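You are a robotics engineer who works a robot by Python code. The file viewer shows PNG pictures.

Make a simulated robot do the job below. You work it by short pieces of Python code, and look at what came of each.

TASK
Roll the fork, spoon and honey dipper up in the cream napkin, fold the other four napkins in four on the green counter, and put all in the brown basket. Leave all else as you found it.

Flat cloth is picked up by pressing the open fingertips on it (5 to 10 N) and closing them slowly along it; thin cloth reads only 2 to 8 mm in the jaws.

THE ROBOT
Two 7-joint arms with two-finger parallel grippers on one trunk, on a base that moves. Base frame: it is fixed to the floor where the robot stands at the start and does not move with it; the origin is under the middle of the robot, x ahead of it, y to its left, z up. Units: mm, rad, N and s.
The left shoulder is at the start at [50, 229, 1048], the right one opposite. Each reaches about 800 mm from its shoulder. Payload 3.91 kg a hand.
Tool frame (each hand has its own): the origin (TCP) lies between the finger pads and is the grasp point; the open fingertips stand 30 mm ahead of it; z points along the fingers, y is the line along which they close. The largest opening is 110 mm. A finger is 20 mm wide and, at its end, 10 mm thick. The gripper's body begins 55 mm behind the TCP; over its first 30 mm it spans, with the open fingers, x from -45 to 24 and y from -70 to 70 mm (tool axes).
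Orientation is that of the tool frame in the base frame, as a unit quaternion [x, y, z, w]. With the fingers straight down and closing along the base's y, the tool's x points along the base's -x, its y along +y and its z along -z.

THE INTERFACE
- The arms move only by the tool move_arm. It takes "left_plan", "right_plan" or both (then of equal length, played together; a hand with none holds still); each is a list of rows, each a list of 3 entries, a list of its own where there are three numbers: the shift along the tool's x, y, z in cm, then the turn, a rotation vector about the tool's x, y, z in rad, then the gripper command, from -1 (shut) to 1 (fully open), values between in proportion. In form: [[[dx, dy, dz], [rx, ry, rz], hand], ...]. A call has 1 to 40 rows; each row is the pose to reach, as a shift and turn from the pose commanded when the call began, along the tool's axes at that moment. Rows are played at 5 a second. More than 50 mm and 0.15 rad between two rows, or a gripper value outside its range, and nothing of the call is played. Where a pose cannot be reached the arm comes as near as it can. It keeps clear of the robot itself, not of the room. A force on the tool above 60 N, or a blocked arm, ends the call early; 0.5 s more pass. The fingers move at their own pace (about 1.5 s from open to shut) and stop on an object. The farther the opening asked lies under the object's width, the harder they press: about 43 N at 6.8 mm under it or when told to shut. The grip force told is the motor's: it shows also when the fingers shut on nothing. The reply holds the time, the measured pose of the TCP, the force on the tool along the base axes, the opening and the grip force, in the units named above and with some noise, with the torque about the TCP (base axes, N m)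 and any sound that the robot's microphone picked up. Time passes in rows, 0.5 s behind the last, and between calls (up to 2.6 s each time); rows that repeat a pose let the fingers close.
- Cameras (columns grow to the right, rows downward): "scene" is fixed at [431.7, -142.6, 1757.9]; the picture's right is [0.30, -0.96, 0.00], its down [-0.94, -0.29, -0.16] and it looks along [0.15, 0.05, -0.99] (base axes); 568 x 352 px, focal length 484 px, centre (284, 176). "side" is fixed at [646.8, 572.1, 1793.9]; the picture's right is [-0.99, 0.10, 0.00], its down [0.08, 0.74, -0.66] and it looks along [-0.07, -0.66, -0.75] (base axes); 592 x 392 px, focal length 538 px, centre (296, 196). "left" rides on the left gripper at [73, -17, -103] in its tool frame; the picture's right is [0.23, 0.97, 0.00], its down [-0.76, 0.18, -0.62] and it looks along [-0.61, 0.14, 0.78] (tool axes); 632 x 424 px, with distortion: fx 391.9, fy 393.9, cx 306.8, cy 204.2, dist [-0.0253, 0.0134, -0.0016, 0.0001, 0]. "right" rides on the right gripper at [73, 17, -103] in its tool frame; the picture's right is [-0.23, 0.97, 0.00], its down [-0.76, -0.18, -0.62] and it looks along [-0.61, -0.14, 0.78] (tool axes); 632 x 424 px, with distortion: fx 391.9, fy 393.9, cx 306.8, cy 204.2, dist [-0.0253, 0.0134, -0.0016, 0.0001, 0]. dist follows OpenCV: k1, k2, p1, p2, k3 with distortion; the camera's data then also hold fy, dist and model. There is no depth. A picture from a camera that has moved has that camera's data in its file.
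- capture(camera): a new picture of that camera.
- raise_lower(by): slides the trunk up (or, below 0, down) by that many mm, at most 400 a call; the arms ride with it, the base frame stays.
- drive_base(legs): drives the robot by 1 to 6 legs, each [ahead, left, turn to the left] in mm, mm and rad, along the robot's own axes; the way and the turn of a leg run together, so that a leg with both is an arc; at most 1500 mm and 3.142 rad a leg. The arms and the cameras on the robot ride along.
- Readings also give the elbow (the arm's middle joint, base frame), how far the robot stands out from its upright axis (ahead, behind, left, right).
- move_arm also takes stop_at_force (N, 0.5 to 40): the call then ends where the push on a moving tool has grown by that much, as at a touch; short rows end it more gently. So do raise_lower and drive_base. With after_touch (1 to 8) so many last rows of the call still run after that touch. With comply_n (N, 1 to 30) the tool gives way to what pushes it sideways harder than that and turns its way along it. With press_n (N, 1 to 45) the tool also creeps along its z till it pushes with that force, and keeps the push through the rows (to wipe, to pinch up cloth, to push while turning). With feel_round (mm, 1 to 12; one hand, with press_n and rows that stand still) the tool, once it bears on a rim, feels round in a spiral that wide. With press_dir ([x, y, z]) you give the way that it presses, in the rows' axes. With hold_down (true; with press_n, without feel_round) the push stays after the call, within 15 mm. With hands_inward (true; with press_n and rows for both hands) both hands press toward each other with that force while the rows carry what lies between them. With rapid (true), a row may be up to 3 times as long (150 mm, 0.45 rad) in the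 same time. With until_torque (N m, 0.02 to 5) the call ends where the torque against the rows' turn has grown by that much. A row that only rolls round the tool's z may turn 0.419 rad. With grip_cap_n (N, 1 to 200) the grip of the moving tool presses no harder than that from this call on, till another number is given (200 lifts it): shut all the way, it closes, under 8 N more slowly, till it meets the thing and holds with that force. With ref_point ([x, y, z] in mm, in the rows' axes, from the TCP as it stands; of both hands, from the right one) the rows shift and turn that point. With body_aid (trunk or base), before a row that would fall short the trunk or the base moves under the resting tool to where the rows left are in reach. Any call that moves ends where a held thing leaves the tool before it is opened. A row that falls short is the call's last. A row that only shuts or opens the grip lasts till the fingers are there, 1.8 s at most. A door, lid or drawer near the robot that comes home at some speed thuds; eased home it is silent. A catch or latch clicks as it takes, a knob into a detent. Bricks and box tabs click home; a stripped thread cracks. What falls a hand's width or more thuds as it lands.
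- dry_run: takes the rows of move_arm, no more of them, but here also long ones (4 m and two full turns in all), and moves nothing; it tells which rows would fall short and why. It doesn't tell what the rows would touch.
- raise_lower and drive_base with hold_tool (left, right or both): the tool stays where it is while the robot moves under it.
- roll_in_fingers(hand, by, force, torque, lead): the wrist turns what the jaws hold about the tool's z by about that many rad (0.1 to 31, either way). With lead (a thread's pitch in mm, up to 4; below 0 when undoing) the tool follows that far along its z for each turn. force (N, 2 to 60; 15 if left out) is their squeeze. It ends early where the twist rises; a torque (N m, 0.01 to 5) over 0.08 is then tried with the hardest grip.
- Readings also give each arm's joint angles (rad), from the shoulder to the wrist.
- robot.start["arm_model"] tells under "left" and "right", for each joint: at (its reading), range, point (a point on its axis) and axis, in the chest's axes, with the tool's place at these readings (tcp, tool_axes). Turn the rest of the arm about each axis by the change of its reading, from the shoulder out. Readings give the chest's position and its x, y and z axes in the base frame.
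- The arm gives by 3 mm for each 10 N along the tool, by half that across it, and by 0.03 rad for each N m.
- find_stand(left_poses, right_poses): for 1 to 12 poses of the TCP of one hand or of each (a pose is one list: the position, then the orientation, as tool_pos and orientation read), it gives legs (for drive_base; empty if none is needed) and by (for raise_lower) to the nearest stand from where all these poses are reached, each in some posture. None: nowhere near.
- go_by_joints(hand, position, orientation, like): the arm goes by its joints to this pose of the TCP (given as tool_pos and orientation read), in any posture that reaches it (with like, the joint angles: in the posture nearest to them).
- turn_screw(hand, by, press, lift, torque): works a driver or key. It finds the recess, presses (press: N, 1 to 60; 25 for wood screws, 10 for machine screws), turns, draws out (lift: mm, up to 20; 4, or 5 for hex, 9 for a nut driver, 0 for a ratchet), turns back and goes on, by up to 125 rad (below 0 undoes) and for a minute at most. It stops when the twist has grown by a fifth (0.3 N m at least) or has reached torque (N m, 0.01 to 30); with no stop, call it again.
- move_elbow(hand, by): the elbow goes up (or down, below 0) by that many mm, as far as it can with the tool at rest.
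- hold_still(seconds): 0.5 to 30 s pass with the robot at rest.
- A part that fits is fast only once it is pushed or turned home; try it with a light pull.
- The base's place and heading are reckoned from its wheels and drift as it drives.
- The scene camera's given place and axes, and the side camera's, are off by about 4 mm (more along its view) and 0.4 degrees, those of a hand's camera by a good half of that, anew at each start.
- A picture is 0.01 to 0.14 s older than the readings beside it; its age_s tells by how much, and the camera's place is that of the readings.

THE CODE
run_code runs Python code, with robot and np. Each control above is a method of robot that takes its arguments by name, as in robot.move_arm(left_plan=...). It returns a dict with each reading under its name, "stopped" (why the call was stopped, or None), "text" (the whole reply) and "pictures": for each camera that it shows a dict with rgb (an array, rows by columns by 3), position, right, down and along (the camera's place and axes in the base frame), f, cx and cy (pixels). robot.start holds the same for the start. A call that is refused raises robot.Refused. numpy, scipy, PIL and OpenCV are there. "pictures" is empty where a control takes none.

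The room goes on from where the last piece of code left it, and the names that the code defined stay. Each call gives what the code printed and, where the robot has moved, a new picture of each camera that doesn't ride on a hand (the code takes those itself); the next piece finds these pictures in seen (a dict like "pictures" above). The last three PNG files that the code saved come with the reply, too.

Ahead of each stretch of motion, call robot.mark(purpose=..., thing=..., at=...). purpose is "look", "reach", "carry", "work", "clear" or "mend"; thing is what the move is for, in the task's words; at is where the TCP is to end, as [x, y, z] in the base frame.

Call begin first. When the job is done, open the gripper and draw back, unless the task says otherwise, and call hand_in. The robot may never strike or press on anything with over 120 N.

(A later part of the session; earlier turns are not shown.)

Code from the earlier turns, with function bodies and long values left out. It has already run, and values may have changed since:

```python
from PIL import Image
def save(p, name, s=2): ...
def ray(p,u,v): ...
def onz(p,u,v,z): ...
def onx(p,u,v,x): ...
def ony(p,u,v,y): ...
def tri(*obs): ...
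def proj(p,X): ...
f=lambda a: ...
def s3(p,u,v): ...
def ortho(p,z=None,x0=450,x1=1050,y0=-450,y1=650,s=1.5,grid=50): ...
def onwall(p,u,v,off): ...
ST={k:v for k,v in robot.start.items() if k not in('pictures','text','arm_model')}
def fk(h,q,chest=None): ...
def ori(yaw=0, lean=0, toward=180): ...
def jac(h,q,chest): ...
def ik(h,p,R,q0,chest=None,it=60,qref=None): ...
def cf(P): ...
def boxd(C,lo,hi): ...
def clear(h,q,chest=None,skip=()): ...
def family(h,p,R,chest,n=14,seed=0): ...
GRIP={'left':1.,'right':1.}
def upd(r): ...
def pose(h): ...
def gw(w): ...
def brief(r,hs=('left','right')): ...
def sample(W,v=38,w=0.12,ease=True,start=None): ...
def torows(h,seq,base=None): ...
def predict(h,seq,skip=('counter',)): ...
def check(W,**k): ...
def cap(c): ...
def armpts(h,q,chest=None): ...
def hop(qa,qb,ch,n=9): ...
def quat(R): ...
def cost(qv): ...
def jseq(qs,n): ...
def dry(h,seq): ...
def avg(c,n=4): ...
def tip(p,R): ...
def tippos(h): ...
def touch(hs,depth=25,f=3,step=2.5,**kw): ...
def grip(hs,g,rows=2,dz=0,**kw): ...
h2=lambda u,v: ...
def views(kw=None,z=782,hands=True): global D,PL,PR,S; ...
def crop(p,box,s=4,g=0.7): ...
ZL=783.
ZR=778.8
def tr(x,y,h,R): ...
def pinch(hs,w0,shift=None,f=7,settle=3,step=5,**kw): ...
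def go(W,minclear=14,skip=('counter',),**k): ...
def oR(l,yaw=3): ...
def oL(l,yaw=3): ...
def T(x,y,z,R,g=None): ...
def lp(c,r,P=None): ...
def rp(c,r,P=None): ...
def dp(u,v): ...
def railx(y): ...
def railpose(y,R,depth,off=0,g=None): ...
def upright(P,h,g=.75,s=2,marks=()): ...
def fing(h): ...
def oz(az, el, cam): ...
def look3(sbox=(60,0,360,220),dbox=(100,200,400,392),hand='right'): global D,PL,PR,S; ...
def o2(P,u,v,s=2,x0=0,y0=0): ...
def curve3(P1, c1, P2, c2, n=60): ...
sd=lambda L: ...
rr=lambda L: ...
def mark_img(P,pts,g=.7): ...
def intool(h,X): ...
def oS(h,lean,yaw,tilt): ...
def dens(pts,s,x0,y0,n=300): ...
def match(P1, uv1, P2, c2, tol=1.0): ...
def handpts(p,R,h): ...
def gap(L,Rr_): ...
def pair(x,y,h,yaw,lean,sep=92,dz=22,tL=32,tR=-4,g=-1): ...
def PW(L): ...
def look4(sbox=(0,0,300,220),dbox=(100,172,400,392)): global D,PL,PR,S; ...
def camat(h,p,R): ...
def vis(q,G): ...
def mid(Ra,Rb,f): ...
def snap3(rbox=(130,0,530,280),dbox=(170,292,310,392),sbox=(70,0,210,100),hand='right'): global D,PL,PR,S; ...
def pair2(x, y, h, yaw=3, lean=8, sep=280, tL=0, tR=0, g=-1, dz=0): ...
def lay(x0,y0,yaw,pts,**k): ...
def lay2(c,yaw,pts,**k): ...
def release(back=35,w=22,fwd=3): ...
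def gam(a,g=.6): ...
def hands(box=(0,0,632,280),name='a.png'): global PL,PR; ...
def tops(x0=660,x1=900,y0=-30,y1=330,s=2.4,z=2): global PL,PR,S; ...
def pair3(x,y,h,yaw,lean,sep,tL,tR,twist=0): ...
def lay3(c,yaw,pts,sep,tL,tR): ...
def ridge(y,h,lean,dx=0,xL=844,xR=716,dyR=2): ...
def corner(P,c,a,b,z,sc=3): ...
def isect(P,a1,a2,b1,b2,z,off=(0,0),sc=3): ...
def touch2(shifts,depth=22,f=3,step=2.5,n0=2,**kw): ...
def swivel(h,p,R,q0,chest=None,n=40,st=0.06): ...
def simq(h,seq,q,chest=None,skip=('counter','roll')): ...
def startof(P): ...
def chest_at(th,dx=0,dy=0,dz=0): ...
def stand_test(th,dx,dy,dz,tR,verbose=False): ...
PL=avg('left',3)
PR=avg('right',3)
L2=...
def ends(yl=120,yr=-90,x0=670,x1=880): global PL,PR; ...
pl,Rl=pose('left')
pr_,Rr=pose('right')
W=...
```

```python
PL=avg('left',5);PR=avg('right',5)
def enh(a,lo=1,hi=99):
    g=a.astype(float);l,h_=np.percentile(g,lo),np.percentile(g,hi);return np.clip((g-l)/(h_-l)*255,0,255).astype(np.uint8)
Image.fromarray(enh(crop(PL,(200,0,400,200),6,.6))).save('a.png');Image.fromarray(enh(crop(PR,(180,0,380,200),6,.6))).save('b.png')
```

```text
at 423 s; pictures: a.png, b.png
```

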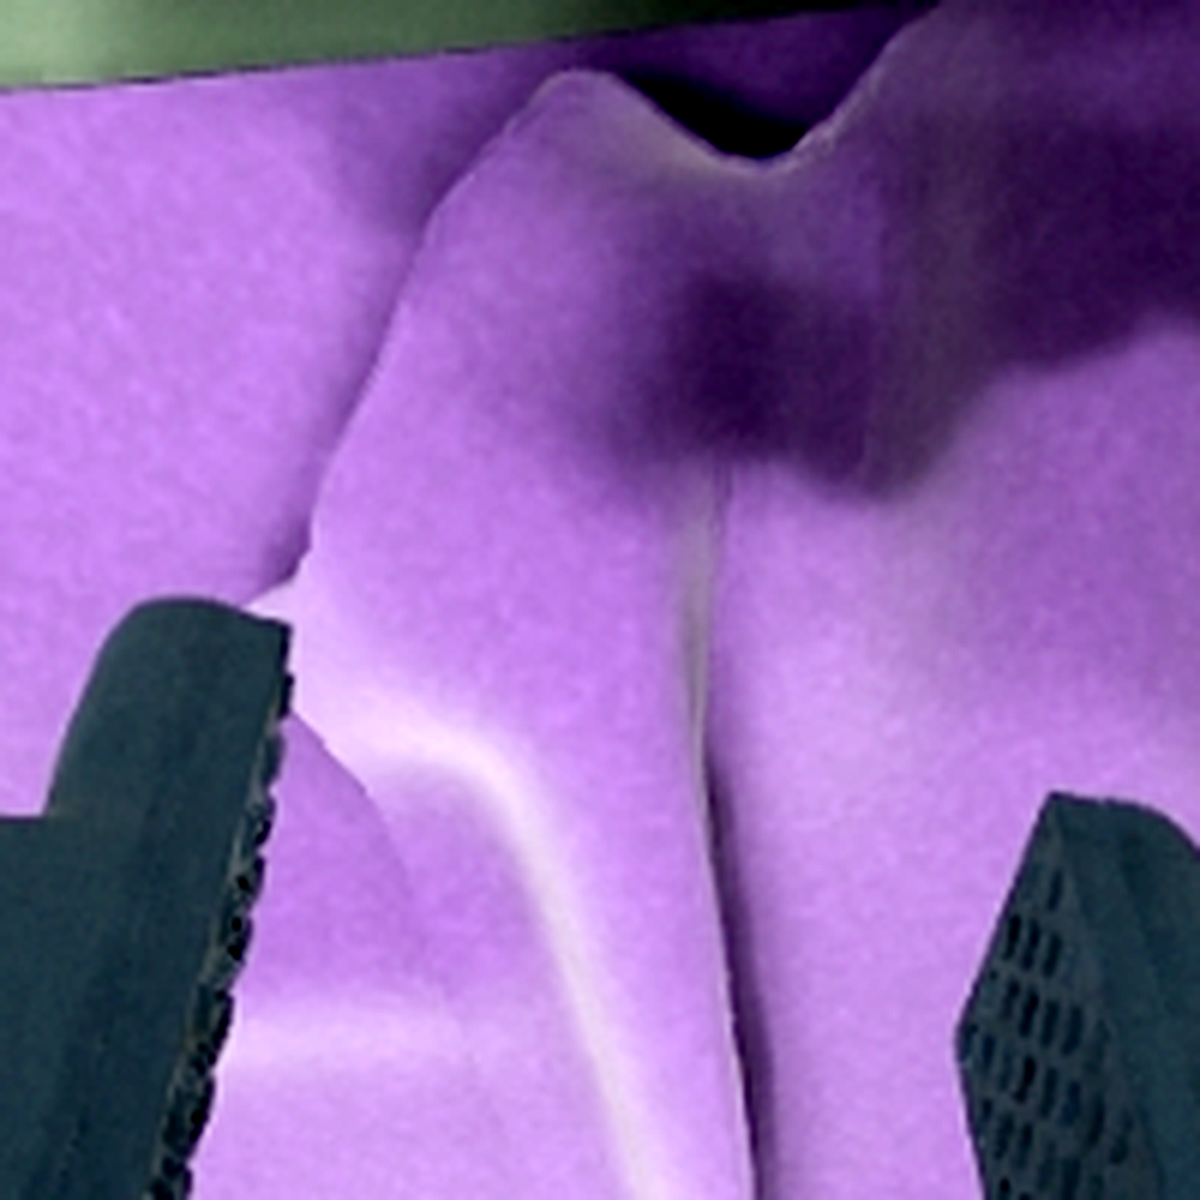

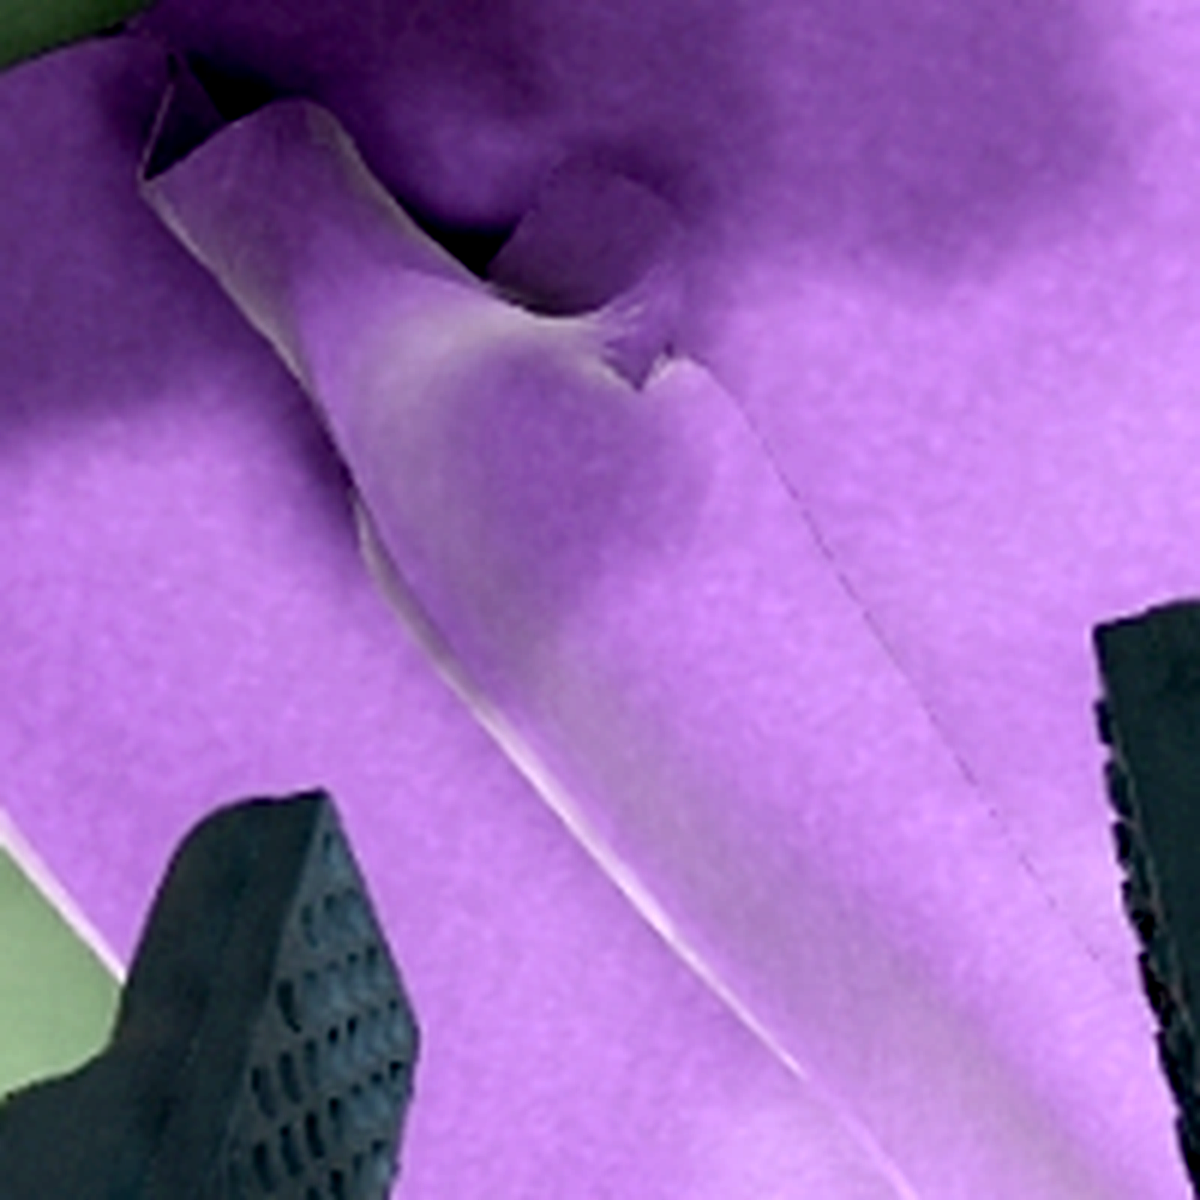

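```python
RL_=oS('left',3,6,5);RR_=oS('right',3,6,3)
W={'left':[T(756,92,ZL+40,RL_,-1),T(754,80,ZL+16,RL_,-1)],'right':[T(770,-80,ZR+40,RR_,-1),T(773,-76,ZR+16,RR_,-1)]}
S_=check(W,v=20);print(min(gap(a,b) for a,b in zip(S_['left'],S_['right'])))
robot.mark(purpose='mend',thing='purple napkin',at=W['right'][-1][0].tolist())
go(W,v=20,hold=2,skip=('counter','roll'));
PL=avg('left',3);PR=avg('right',3)
Image.fromarray(np.concatenate([enh(crop(PL,(200,0,450,180),4,.6)),enh(crop(PR,(180,0,430,180),4,.6))],1)).save('a.png')
Image.fromarray(np.concatenate([enh(gam(ortho(PL,ZL+3,x0=680,x1=860,y0=10,y1=170,s=5,grid=10))),enh(gam(ortho(PR,ZR+3,x0=680,x1=860,y0=-160,y1=0,s=5,grid=10)))],1)).save('b.png')
```

```text
left 7 rows {'clear': (66, 'roll', 'hand', 6), 'ikerr': np.float64(0.1), 'lim': np.float64(0.63), 'q': [1.43, 0.31, -1.94, 1.25, 1.54, -1.04, -0.3], 'el': [612.0, 339.0, 1144.0]}
right 7 rows {'clear': (46, 'frame', 'upper', 0), 'ikerr': np.float64(0.1), 'lim': np.float64(0.54), 'q': [1.27, 0.14, -1.65, 0.8, 1.46, -1.22, -1.19], 'el': [501.0, -209.0, 1102.0]}
dry: every row is in reach
79.5
t 424.9 stopped None
  left [752.2  82.1 828.4] z [ 0.06 -0.08 -0.99] F [-0.3, 0.0, 0.5] open 0.0 gf 29.2 el [ 612.  338. 1143.] q [ 1.42  0.31 -1.93  1.24  1.54 -1.04 -0.32] (66, 'roll', 'hand')
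  right [771.6 -77.8 824. ] z [ 0.04  0.06 -1.  ] F [0.4, 0.5, 1.1] open 0.0 gf 30.5 el [ 501. -208. 1100.] q [ 1.26  0.13 -1.62  0.79  1.45 -1.22 -1.2 ] (67, 'roll', 'hand')
  * left_mean force [-0.29, 0.02, 0.26]
  * right_mean force [0.42, 0.46, 0.9]
  * left joints allow a turn about the tool's z of [2.618, -3.316]
  * right joints allow a turn about the tool's z of [4.189, -1.745]
at 425 s; pictures: scene, side, a.png, b.png
```

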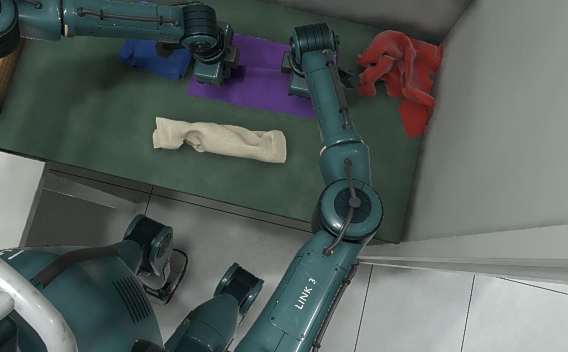

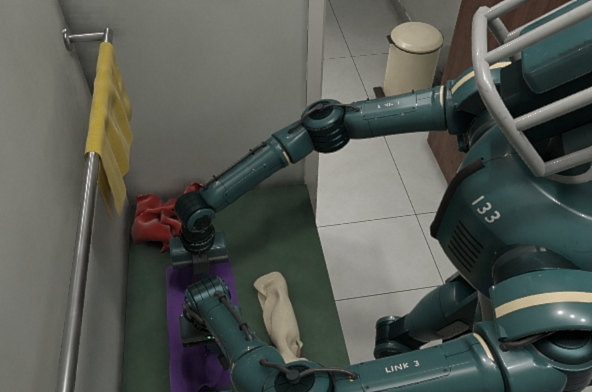

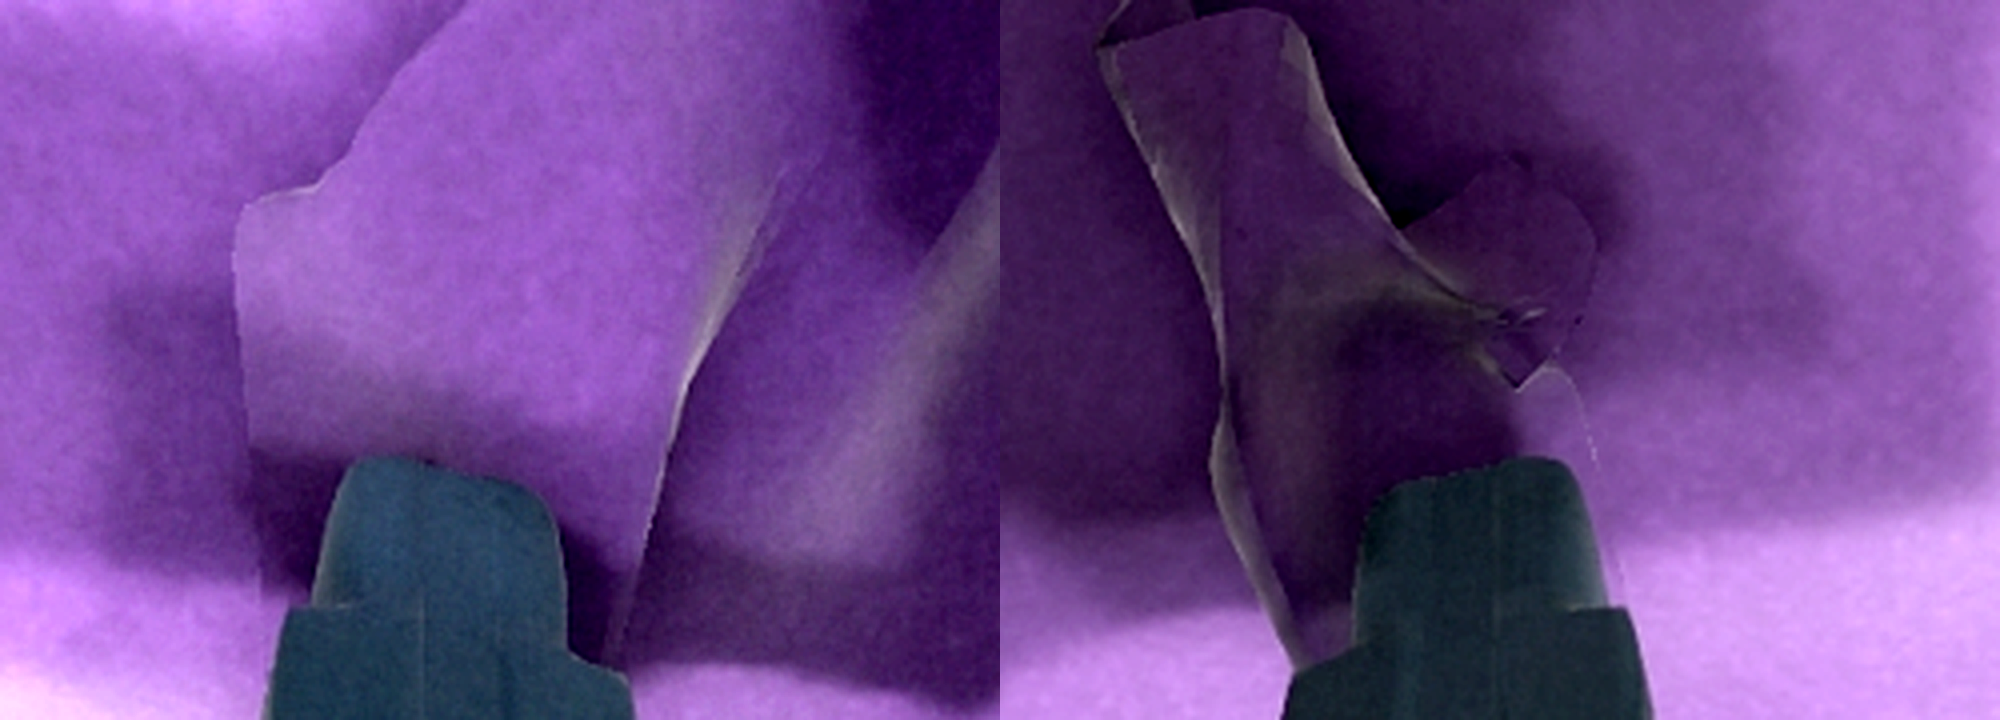

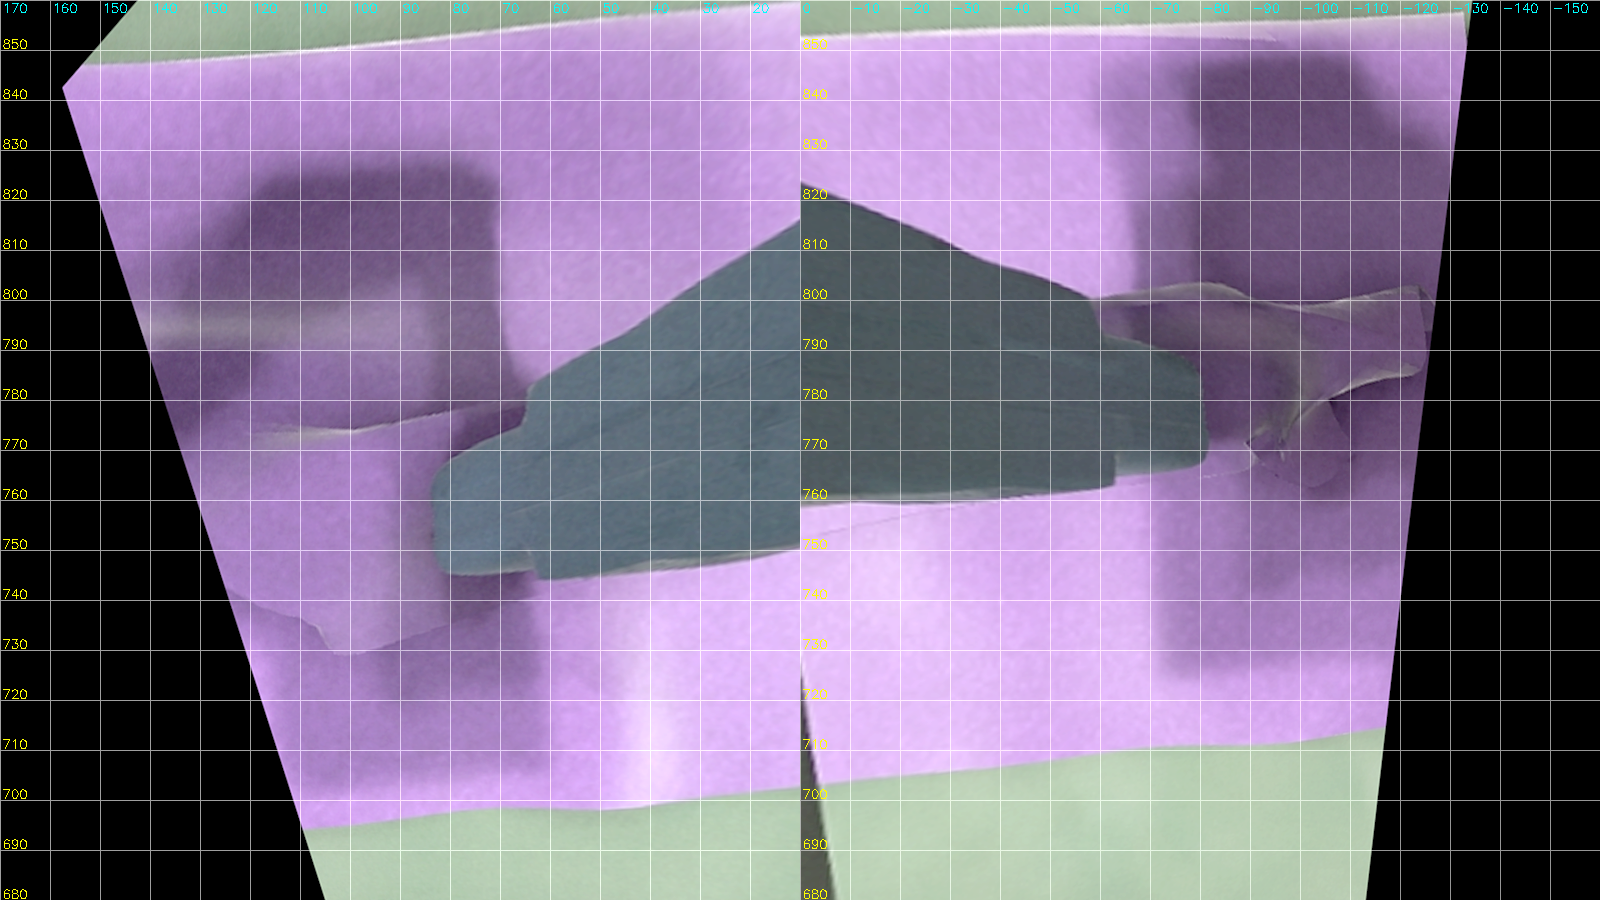

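```python
r=touch2({'left':[-4,2],'right':[1.5,-1]},depth=20,f=2.5)
def drag(sh,f=2.5,settle=3,v=8,**kw):
    plan={};n=int(np.ceil(max(np.linalg.norm(s) for s in sh.values())/v))
    for h,s in sh.items():
        p,R=pose(h);s=np.r_[s,0]
        plan[h+'_plan']=torows(h,[(p,R,GRIP[h])]*settle+[(p+s*(i+1)/n,R,GRIP[h]) for i in range(n)])
    r=upd(robot.move_arm(**plan,press_n=f,**kw));brief(r,list(sh));print('  tips',[tippos(h).round(1) for h in sh]);return r
r=drag({'left':[-24,1],'right':[-39,-7]})
PL=avg('left',3);PR=avg('right',3)
def two(yl=90,yr=-80,x0=680,x1=860):
    Image.fromarray(np.concatenate([enh(crop(PL,(200,0,450,180),4,.6)),enh(crop(PR,(180,0,430,180),4,.6))],1)).save('a.png')
    Image.fromarray(np.concatenate([enh(gam(ortho(PL,ZL+3,x0=x0,x1=x1,y0=yl-80,y1=yl+80,s=5,grid=10))),enh(gam(ortho(PR,ZR+3,x0=x0,x1=x1,y0=yr-80,y1=yr+80,s=5,grid=10)))],1)).save('b.png')
two()
```

```text
t 426.8 stopped stopped in row 7 (left hand): the force on the tool changed by as much as was asked; the commanded pose now lies on the row's line, as far along as the tool got
  left [747.8  83.8 816.1] z [ 0.06 -0.08 -1.  ] F [-0.4, 0.0, 0.9] open 0.0 gf 29.7 el [ 612.  337. 1140.] q [ 1.42  0.31 -1.97  1.24  1.54 -1.01 -0.3 ] (53, 'roll', 'hand')
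  right [772.6 -78.1 810.8] z [ 0.04  0.06 -1.  ] F [0.3, 0.3, 1.0] open 0.0 gf 30.9 el [ 500. -201. 1092.] q [ 1.24  0.11 -1.62  0.74  1.44 -1.21 -1.22] (54, 'roll', 'hand')
  * left joints allow a turn about the tool's z of [2.618, -3.316]
  * right joints allow a turn about the tool's z of [4.189, -1.745]
  * stopped in row 7 (left hand) the force on the tool changed by as much as was asked; the commanded pose now lies on the row's line, as far along as the tool got
  tips [array([749.6,  81.5, 786.2]), array([773.9, -76.2, 780.9])]
t 428.8 stopped None
  left [724.1  84.7 815.8] z [ 0.06 -0.08 -0.99] F [0.8, -0.3, 2.8] open 0.0 gf 29.6 el [ 612.  347. 1143.] q [ 1.43  0.34 -1.98  1.36  1.48 -1.   -0.19] (52, 'roll', 'hand')
  right [734.7 -84.9 808.3] z [ 0.05  0.06 -1.  ] F [1.2, 0.5, 3.1] open 0.0 gf 31.2 el [ 483. -248. 1090.] q [ 1.23  0.27 -1.64  1.05  1.38 -1.2  -1.06] (50, 'roll', 'hand')
  * left joints allow a turn about the tool's z of [2.793, -3.142]
  * right joints allow a turn about the tool's z of [4.189, -1.92]
  tips [array([726. ,  82.3, 786. ]), array([736.1, -83. , 778.4])]
at 429 s; pictures: scene, side, a.png, b.png
```

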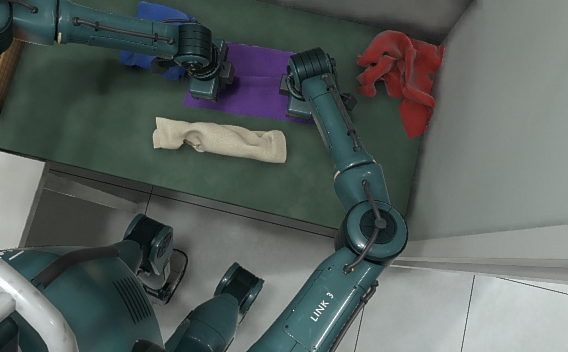

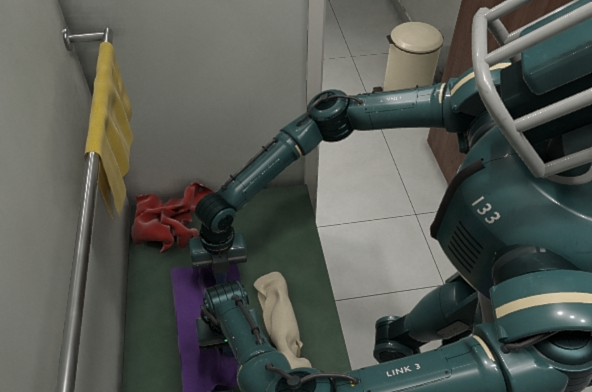

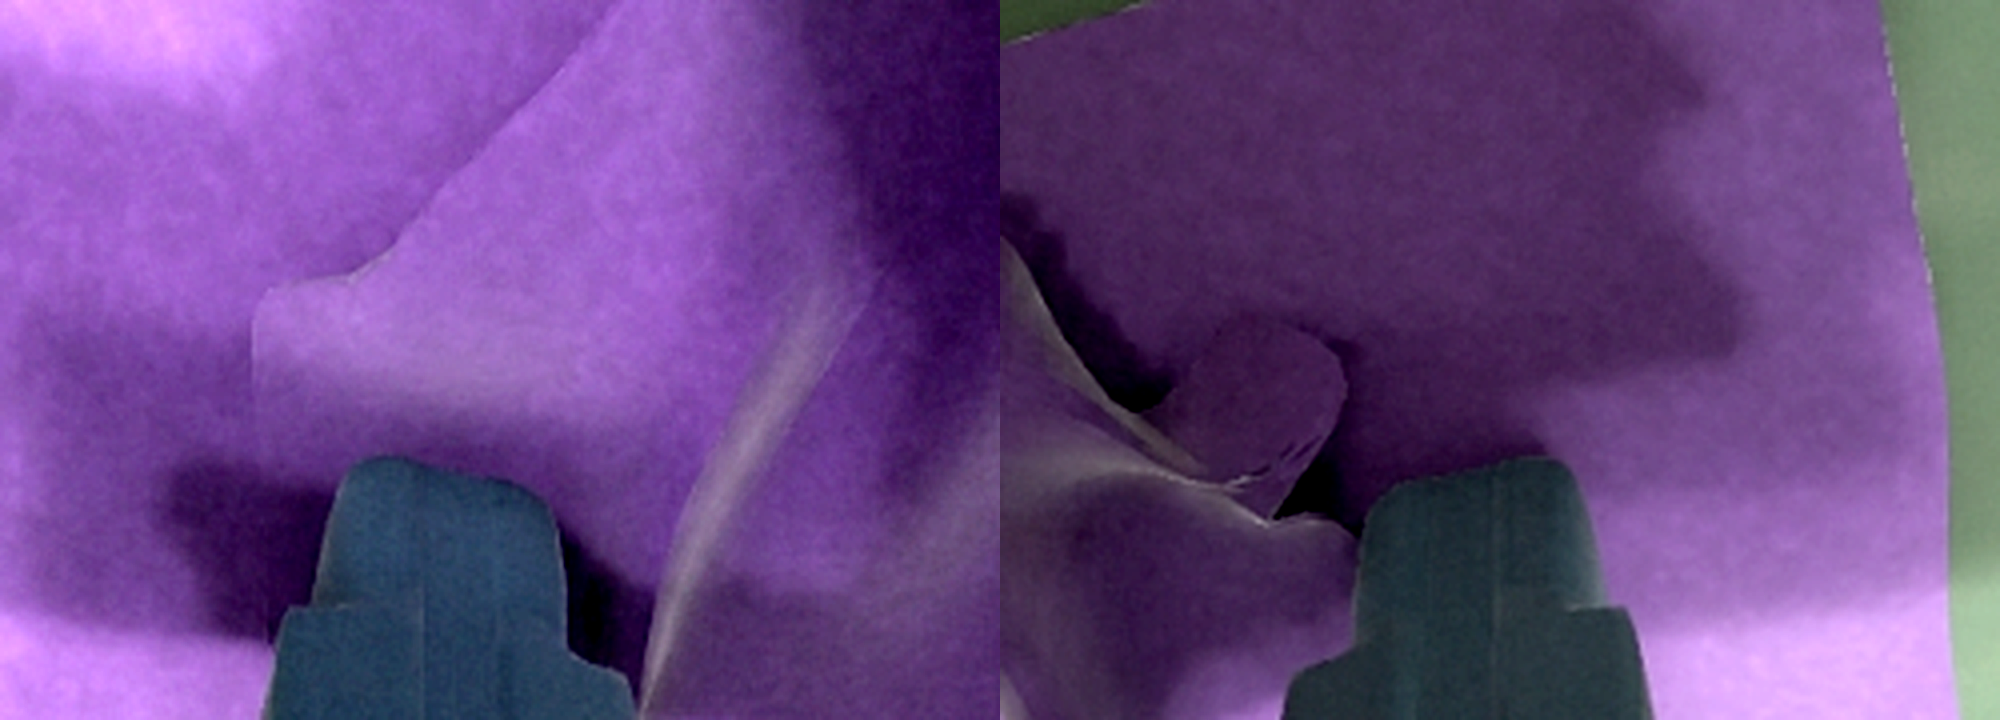

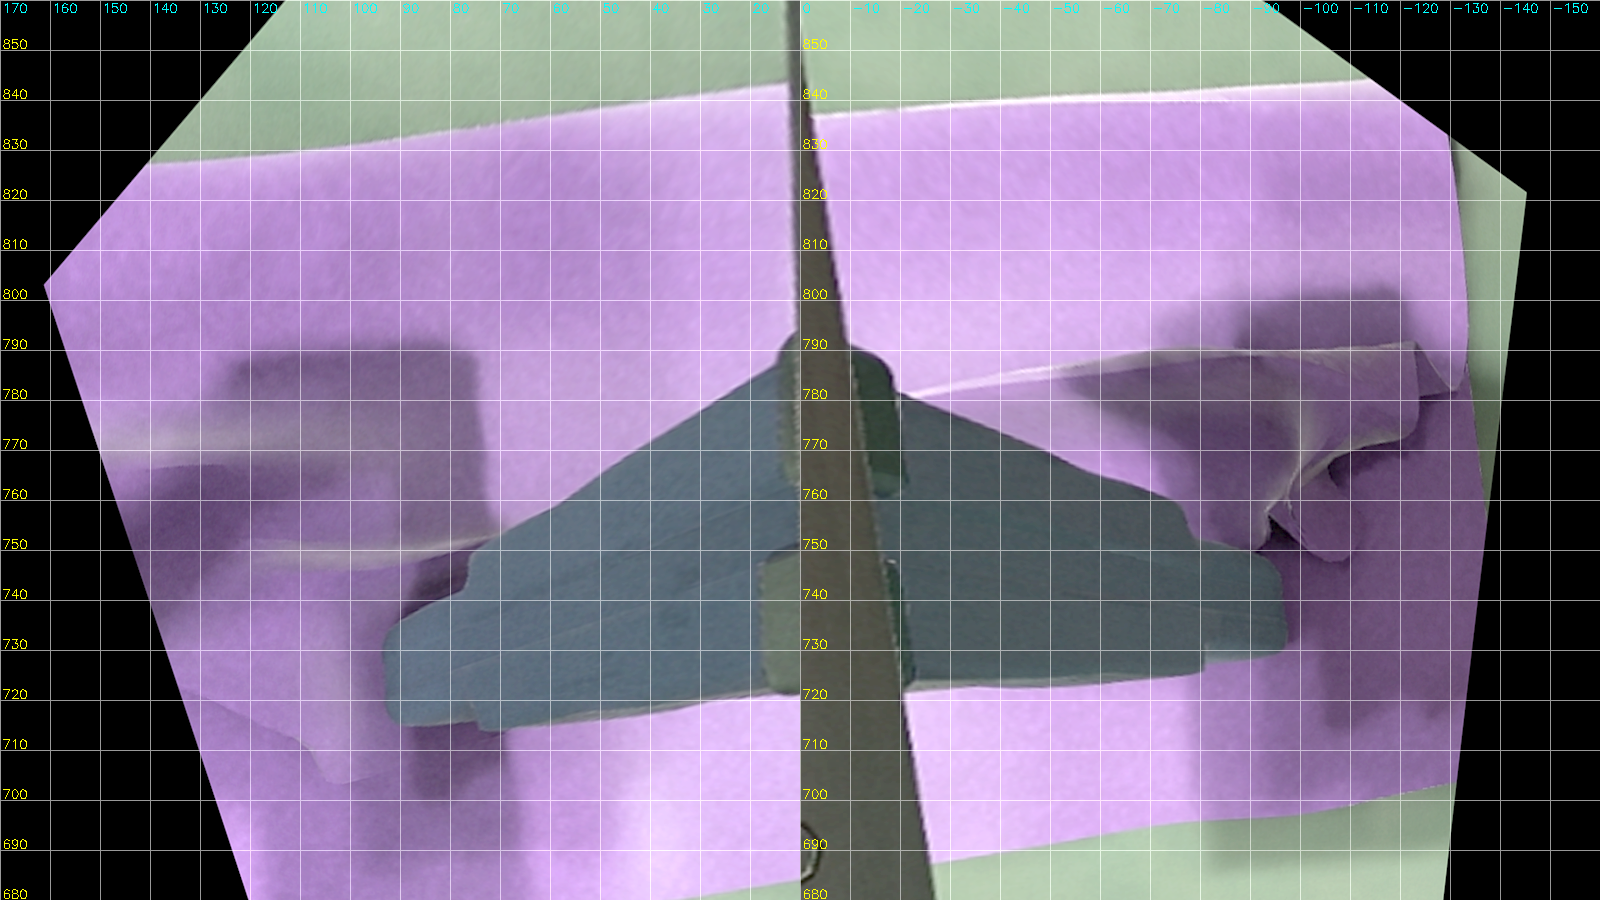

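```python
RLm=oS('left',0,-83,-15);RRm=oS('right',0,-83,16)
pl,Rl=pose('left');pr_,Rr=pose('right')
W={'left':[(pl+[0,0,22],Rl,gw(10)),T(790,70,ZL+55,mid(Rl,RLm,.5),gw(48)),T(830,24,ZL+38,RLm,gw(48))],'right':[(pr_+[0,0,22],Rr,gw(10)),T(712,-55,ZR+55,mid(Rr,RRm,.5),gw(48)),T(705,8,ZR+38,RRm,gw(48))]}
S_=check(W,v=[15,38,38]);print(min(gap(x,y) for x,y in zip(S_['left'],S_['right'])))
robot.mark(purpose='mend',thing='purple napkin',at=W['right'][-1][0].tolist())
go(W,v=[15,38,38],skip=('counter','roll'));
tops(x0=640,x1=880,y0=-170,y1=190)
```

```text
left 17 rows {'clear': (45, 'back', 'hand', 14), 'ikerr': np.float64(0.1), 'lim': np.float64(0.39), 'q': [1.43, -0.02, -1.98, 0.77, 1.51, -1.08, -1.93], 'el': [601.0, 238.0, 1143.0]}
right 17 rows {'clear': (17, 'frame', 'upper', 8), 'ikerr': np.float64(0.0), 'lim': np.float64(0.67), 'q': [1.17, 0.27, -1.56, 1.48, 0.96, -1.27, 0.96], 'el': [478.0, -245.0, 1075.0]}
dry: every row is in reach
34.3
t 432.7 stopped None
  left [822.1  23.3 849. ] z [ 0.25  0.03 -0.97] F [-0.7, 0.2, 0.4] open 47.4 gf 0.0 el [ 601.  238. 1141.] q [ 1.42 -0.02 -1.97  0.77  1.5  -1.08 -1.94] (45, 'back', 'hand')
  right [696.5   6.9 843.6] z [ 0.27  0.03 -0.96] F [0.5, 0.9, 0.7] open 47.4 gf 0.0 el [ 477. -244. 1072.] q [ 1.15  0.27 -1.55  1.48  0.95 -1.28  0.96] (58, 'frame', 'upper')
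  * left joints allow a turn about the tool's z of [1.047, -4.887]
  * right joints allow a turn about the tool's z of [2.443, -2.967]
at 433 s; pictures: scene, side, a.png, b.png
```

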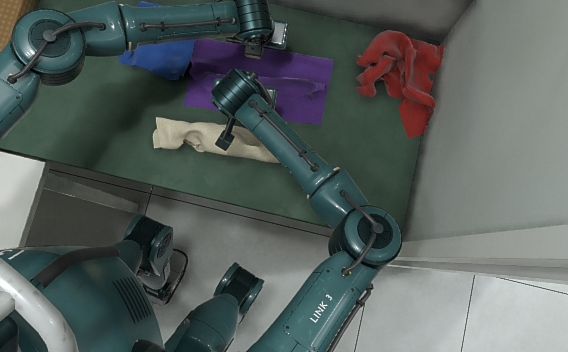

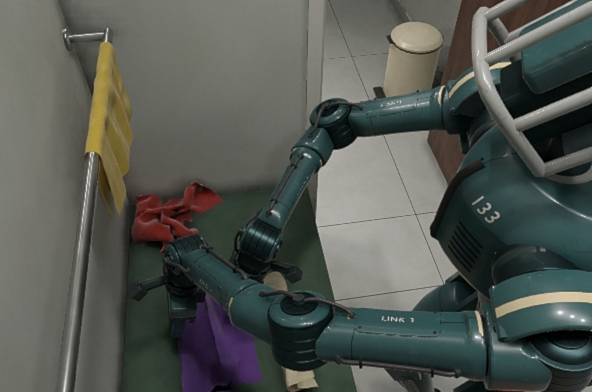

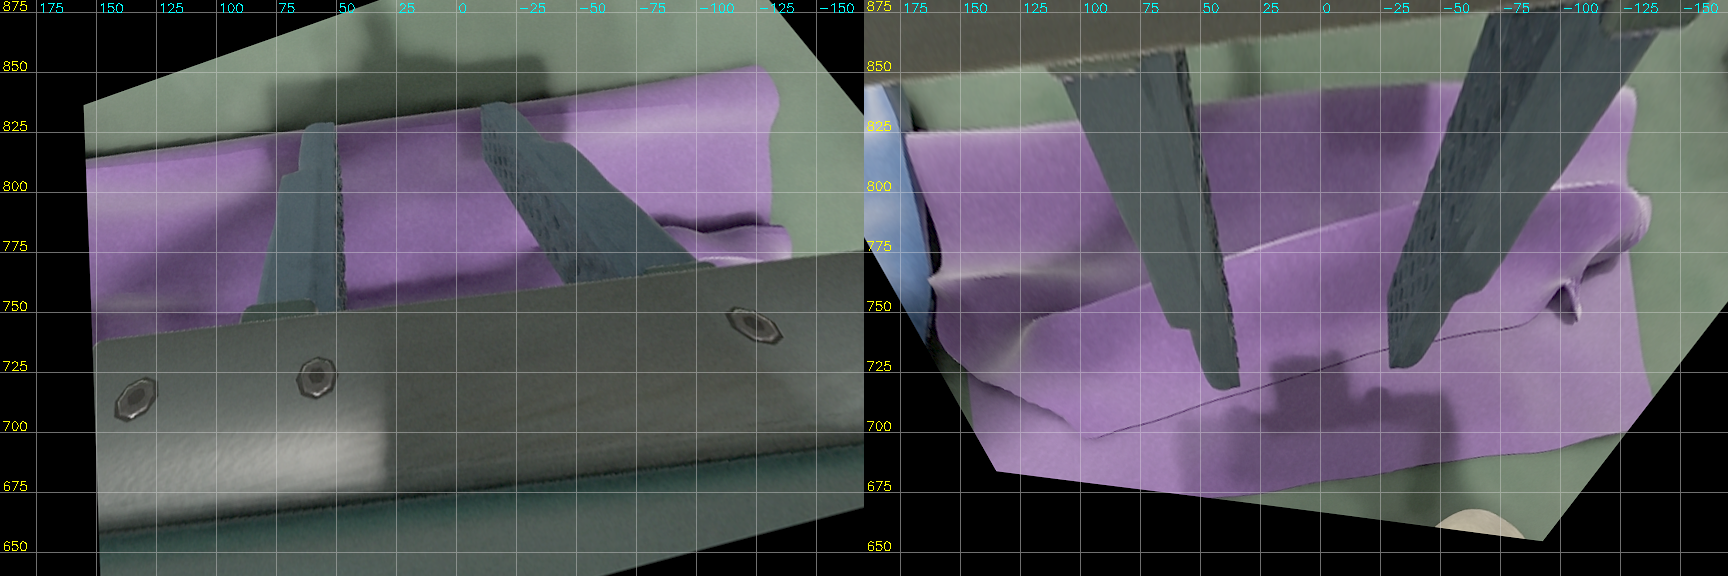

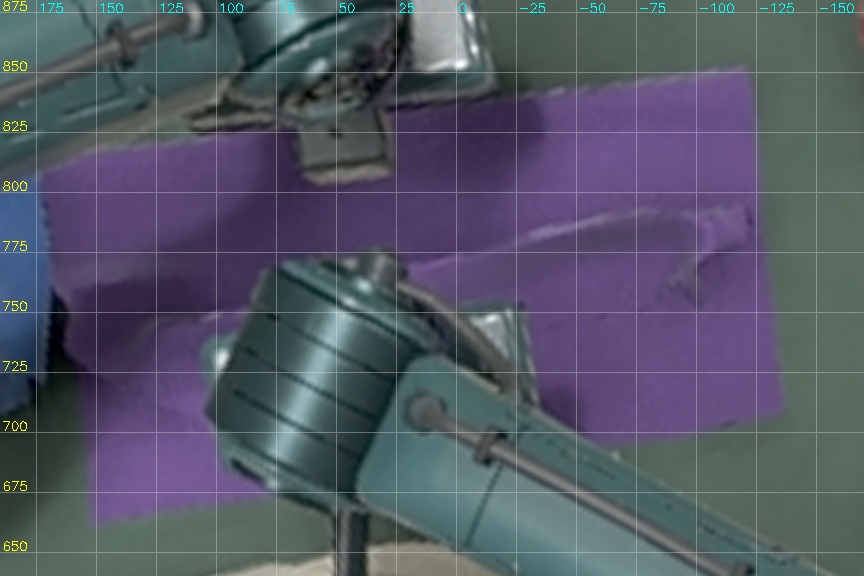

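```python
for tl,tr in [(-15,30),(-15,38),(-11,30),(-11,35),(-8,30)]:
    a=T(819,22,ZL+3,oS('left',0,-81,tl),gw(48));b=T(743,9,ZR+3+10*np.sin(np.radians(tr)),oS('right',0,-77,tr),gw(48));b2=T(712,3,ZR+3+10*np.sin(np.radians(tr)),oS('right',0,-77,tr),gw(48))
    ql,el=ik('left',a[0],a[1],np.array(ST['left_joint angles']));qr,er=ik('right',b2[0],b2[1],np.array(ST['right_joint angles']))
    d=robot.dry_run(left_plan=torows('left',[a,a]),right_plan=torows('right',[b,b2]))
    print(tl,tr,gap(a,b),round(el),ql.round(2),clear('left',ql,skip=('counter',)),round(er),clear('right',qr,skip=('counter',)),d['text'][:200])
```

```text
-15 30 3.7 0 [ 1.36 -0.05 -2.    0.73  1.47 -1.04 -1.88] (56, 'back', 'hand') 0 (35, 'roll', 'hand') every row is in reach
-15 38 16.2 0 [ 1.36 -0.05 -2.    0.73  1.47 -1.04 -1.88] (56, 'back', 'hand') 0 (21, 'roll', 'hand') every row is in reach
-11 30 11.8 0 [ 1.34 -0.08 -1.95  0.61  1.55 -1.08 -2.  ] (45, 'back', 'hand') 0 (35, 'roll', 'hand') every row is in reach
-11 35 19.5 0 [ 1.34 -0.08 -1.95  0.61  1.55 -1.08 -2.  ] (45, 'back', 'hand') 0 (26, 'roll', 'hand') every row is in reach
-8 30 16.6 0 [ 1.31 -0.11 -1.92  0.5   1.6  -1.12 -2.11] (38, 'back', 'hand') 0 (35, 'roll', 'hand') every row is in reach
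at 433 s; pictures: scene, side
```

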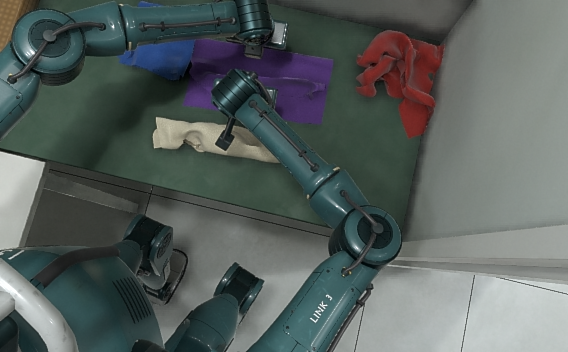

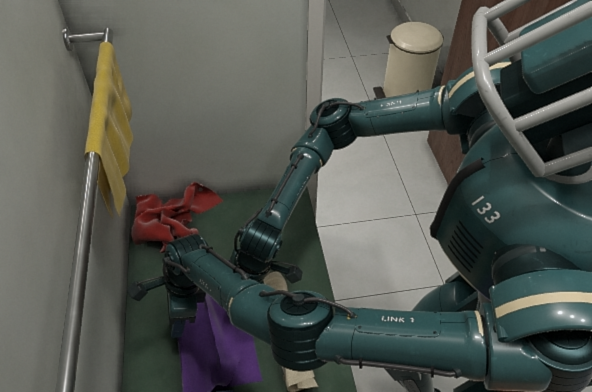

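```python
RLm=oS('left',0,-82,-9);RRd=oS('right',0,-75,31)
W={'left':[T(821,23,ZL+12,RLm,gw(48))],'right':[T(742,11,ZR+20,RRd,gw(76))]}
go(W,v=12,skip=('counter',),minclear=10);
r=touch2({'left':[0,0]},depth=16,f=3)
p,R=pose('left');r=upd(robot.move_arm(left_plan=torows('left',[(p,R,GRIP['left'])]*3),press_n=8,hold_down=True));brief(r,['left'])
r=touch2({'right':[0,0]},depth=22,f=2.5)
PR=avg('right',2);Image.fromarray(enh(crop(PR,(100,0,532,240),3,.6))).save('a.png')
```

```text
t 434.2 stopped None
  left [815.7  22.2 824.2] z [ 0.16  0.02 -0.99] F [-0.6, 0.0, 1.0] open 47.4 gf 0.0 el [ 590.  221. 1118.] q [ 1.34 -0.08 -1.92  0.59  1.57 -1.11 -2.07] (39, 'back', 'hand')
  right [726.7   6.8 824.7] z [ 0.5   0.13 -0.86] F [0.8, 1.7, 1.0] open 76.0 gf 0.0 el [ 462. -257. 1056.] q [ 1.09  0.32 -1.59  1.48  0.7  -1.    0.91] (44, 'roll', 'hand')
  * left joints allow a turn about the tool's z of [0.873, -5.061]
  * right joints allow a turn about the tool's z of [2.793, -2.967]
t 435.2 stopped stopped in row 3 (left hand): the force on the tool changed by as much as was asked; the commanded pose now lies on the row's line, as far along as the tool got
  left [816.1  22.1 824. ] z [ 0.16  0.02 -0.99] F [-0.8, -0.1, 1.7] open 47.4 gf 0.0 el [ 590.  220. 1117.] q [ 1.34 -0.08 -1.91  0.58  1.56 -1.12 -2.07] (39, 'back', 'hand')
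  * left joints allow a turn about the tool's z of [0.873, -5.061]
  * stopped in row 3 (left hand) the force on the tool changed by as much as was asked; the commanded pose now lies on the row's line, as far along as the tool got
  tips [array([820.9,  22.7, 794.4])]
t 436.2 stopped None
  left [817.7  21.7 823.3] z [ 0.16  0.02 -0.99] F [-1.1, -0.7, 7.5] open 47.4 gf 0.0 el [ 588.  217. 1116.] q [ 1.33 -0.09 -1.91  0.56  1.56 -1.11 -2.08] (38, 'back', 'hand')
  * left_mean force [-1.36, -0.44, 5.3]
  * left_still pressing with 8
  * right_mean force [0.81, 1.71, 0.99]
  * left joints allow a turn about the tool's z of [0.873, -5.061]
t 438.6 stopped stopped in row 9 (right hand): the force on the tool changed by as much as was asked; the commanded pose now lies on the row's line, as far along as the tool got
  right [725.9   7.  809.1] z [ 0.5   0.13 -0.86] F [0.3, 1.8, 2.0] open 76.0 gf 0.1 el [ 459. -253. 1047.] q [ 1.06  0.3  -1.59  1.44  0.68 -0.97  0.91] (29, 'roll', 'hand')
  * left_still pressing with 8
  * right joints allow a turn about the tool's z of [2.793, -3.142]
  * stopped in row 9 (right hand) the force on the tool changed by as much as was asked; the commanded pose now lies on the row's line, as far along as the tool got
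  tips [array([740.8,  11. , 783.4])]
at 439 s; pictures: scene, side, a.png
```

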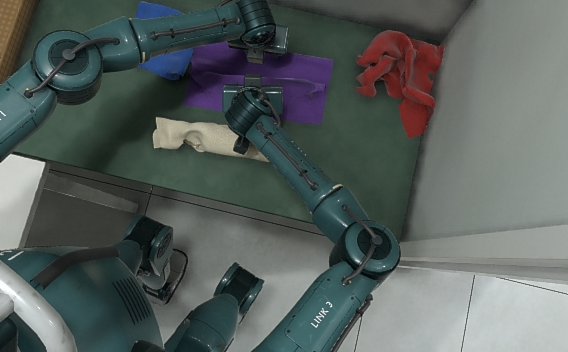

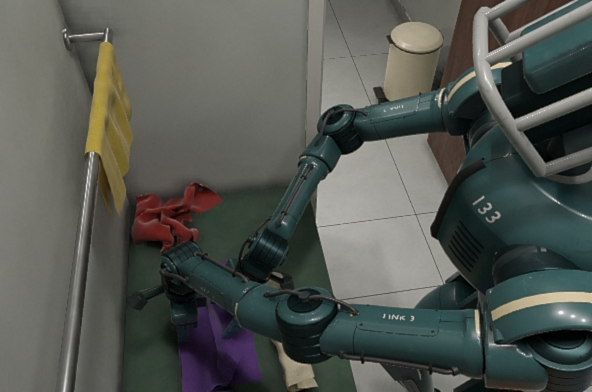

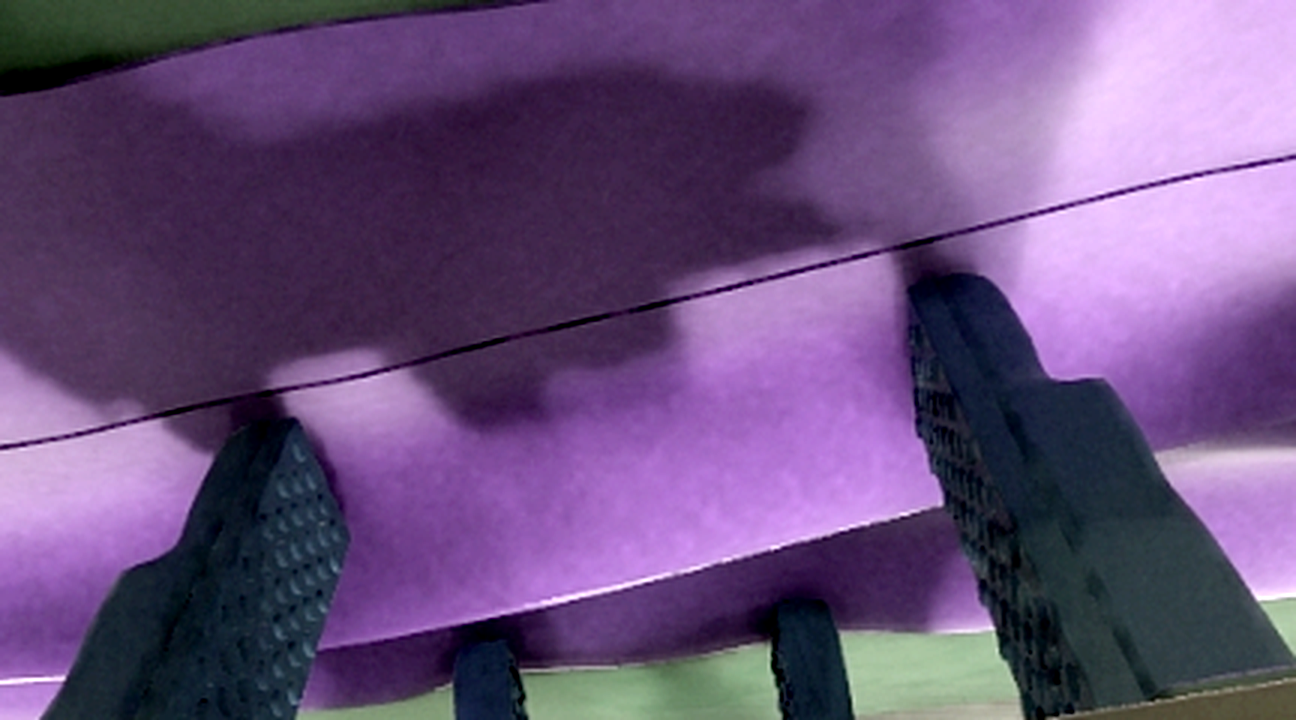

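```python
R=pose('right')[1]
r=drag({'right':[-30,-5]},f=3,settle=2,v=6,press_dir=(R.T@[0,0,-1]).tolist())
PR=avg('right',2);Image.fromarray(enh(crop(PR,(0,0,632,280),3,.6))).save('a.png')
S=avg('scene',3);Image.fromarray(enh(gam(ortho(S,782,x0=640,x1=880,y0=-170,y1=190,s=3,grid=25),.7))).save('b.png')
```

```text
t 440.6 stopped None
  right [696.5   1.6 809.4] z [ 0.5   0.13 -0.86] F [2.4, 2.1, 4.1] open 76.0 gf 0.0 el [ 446. -271. 1042.] q [ 1.03  0.37 -1.6   1.58  0.61 -1.02  0.98] (29, 'roll', 'hand')
  * left_still pressing with 8
  * right joints allow a turn about the tool's z of [2.793, -4.887]
  tips [array([711.5,   5.6, 783.7])]
at 441 s; pictures: scene, side, a.png, b.png
```

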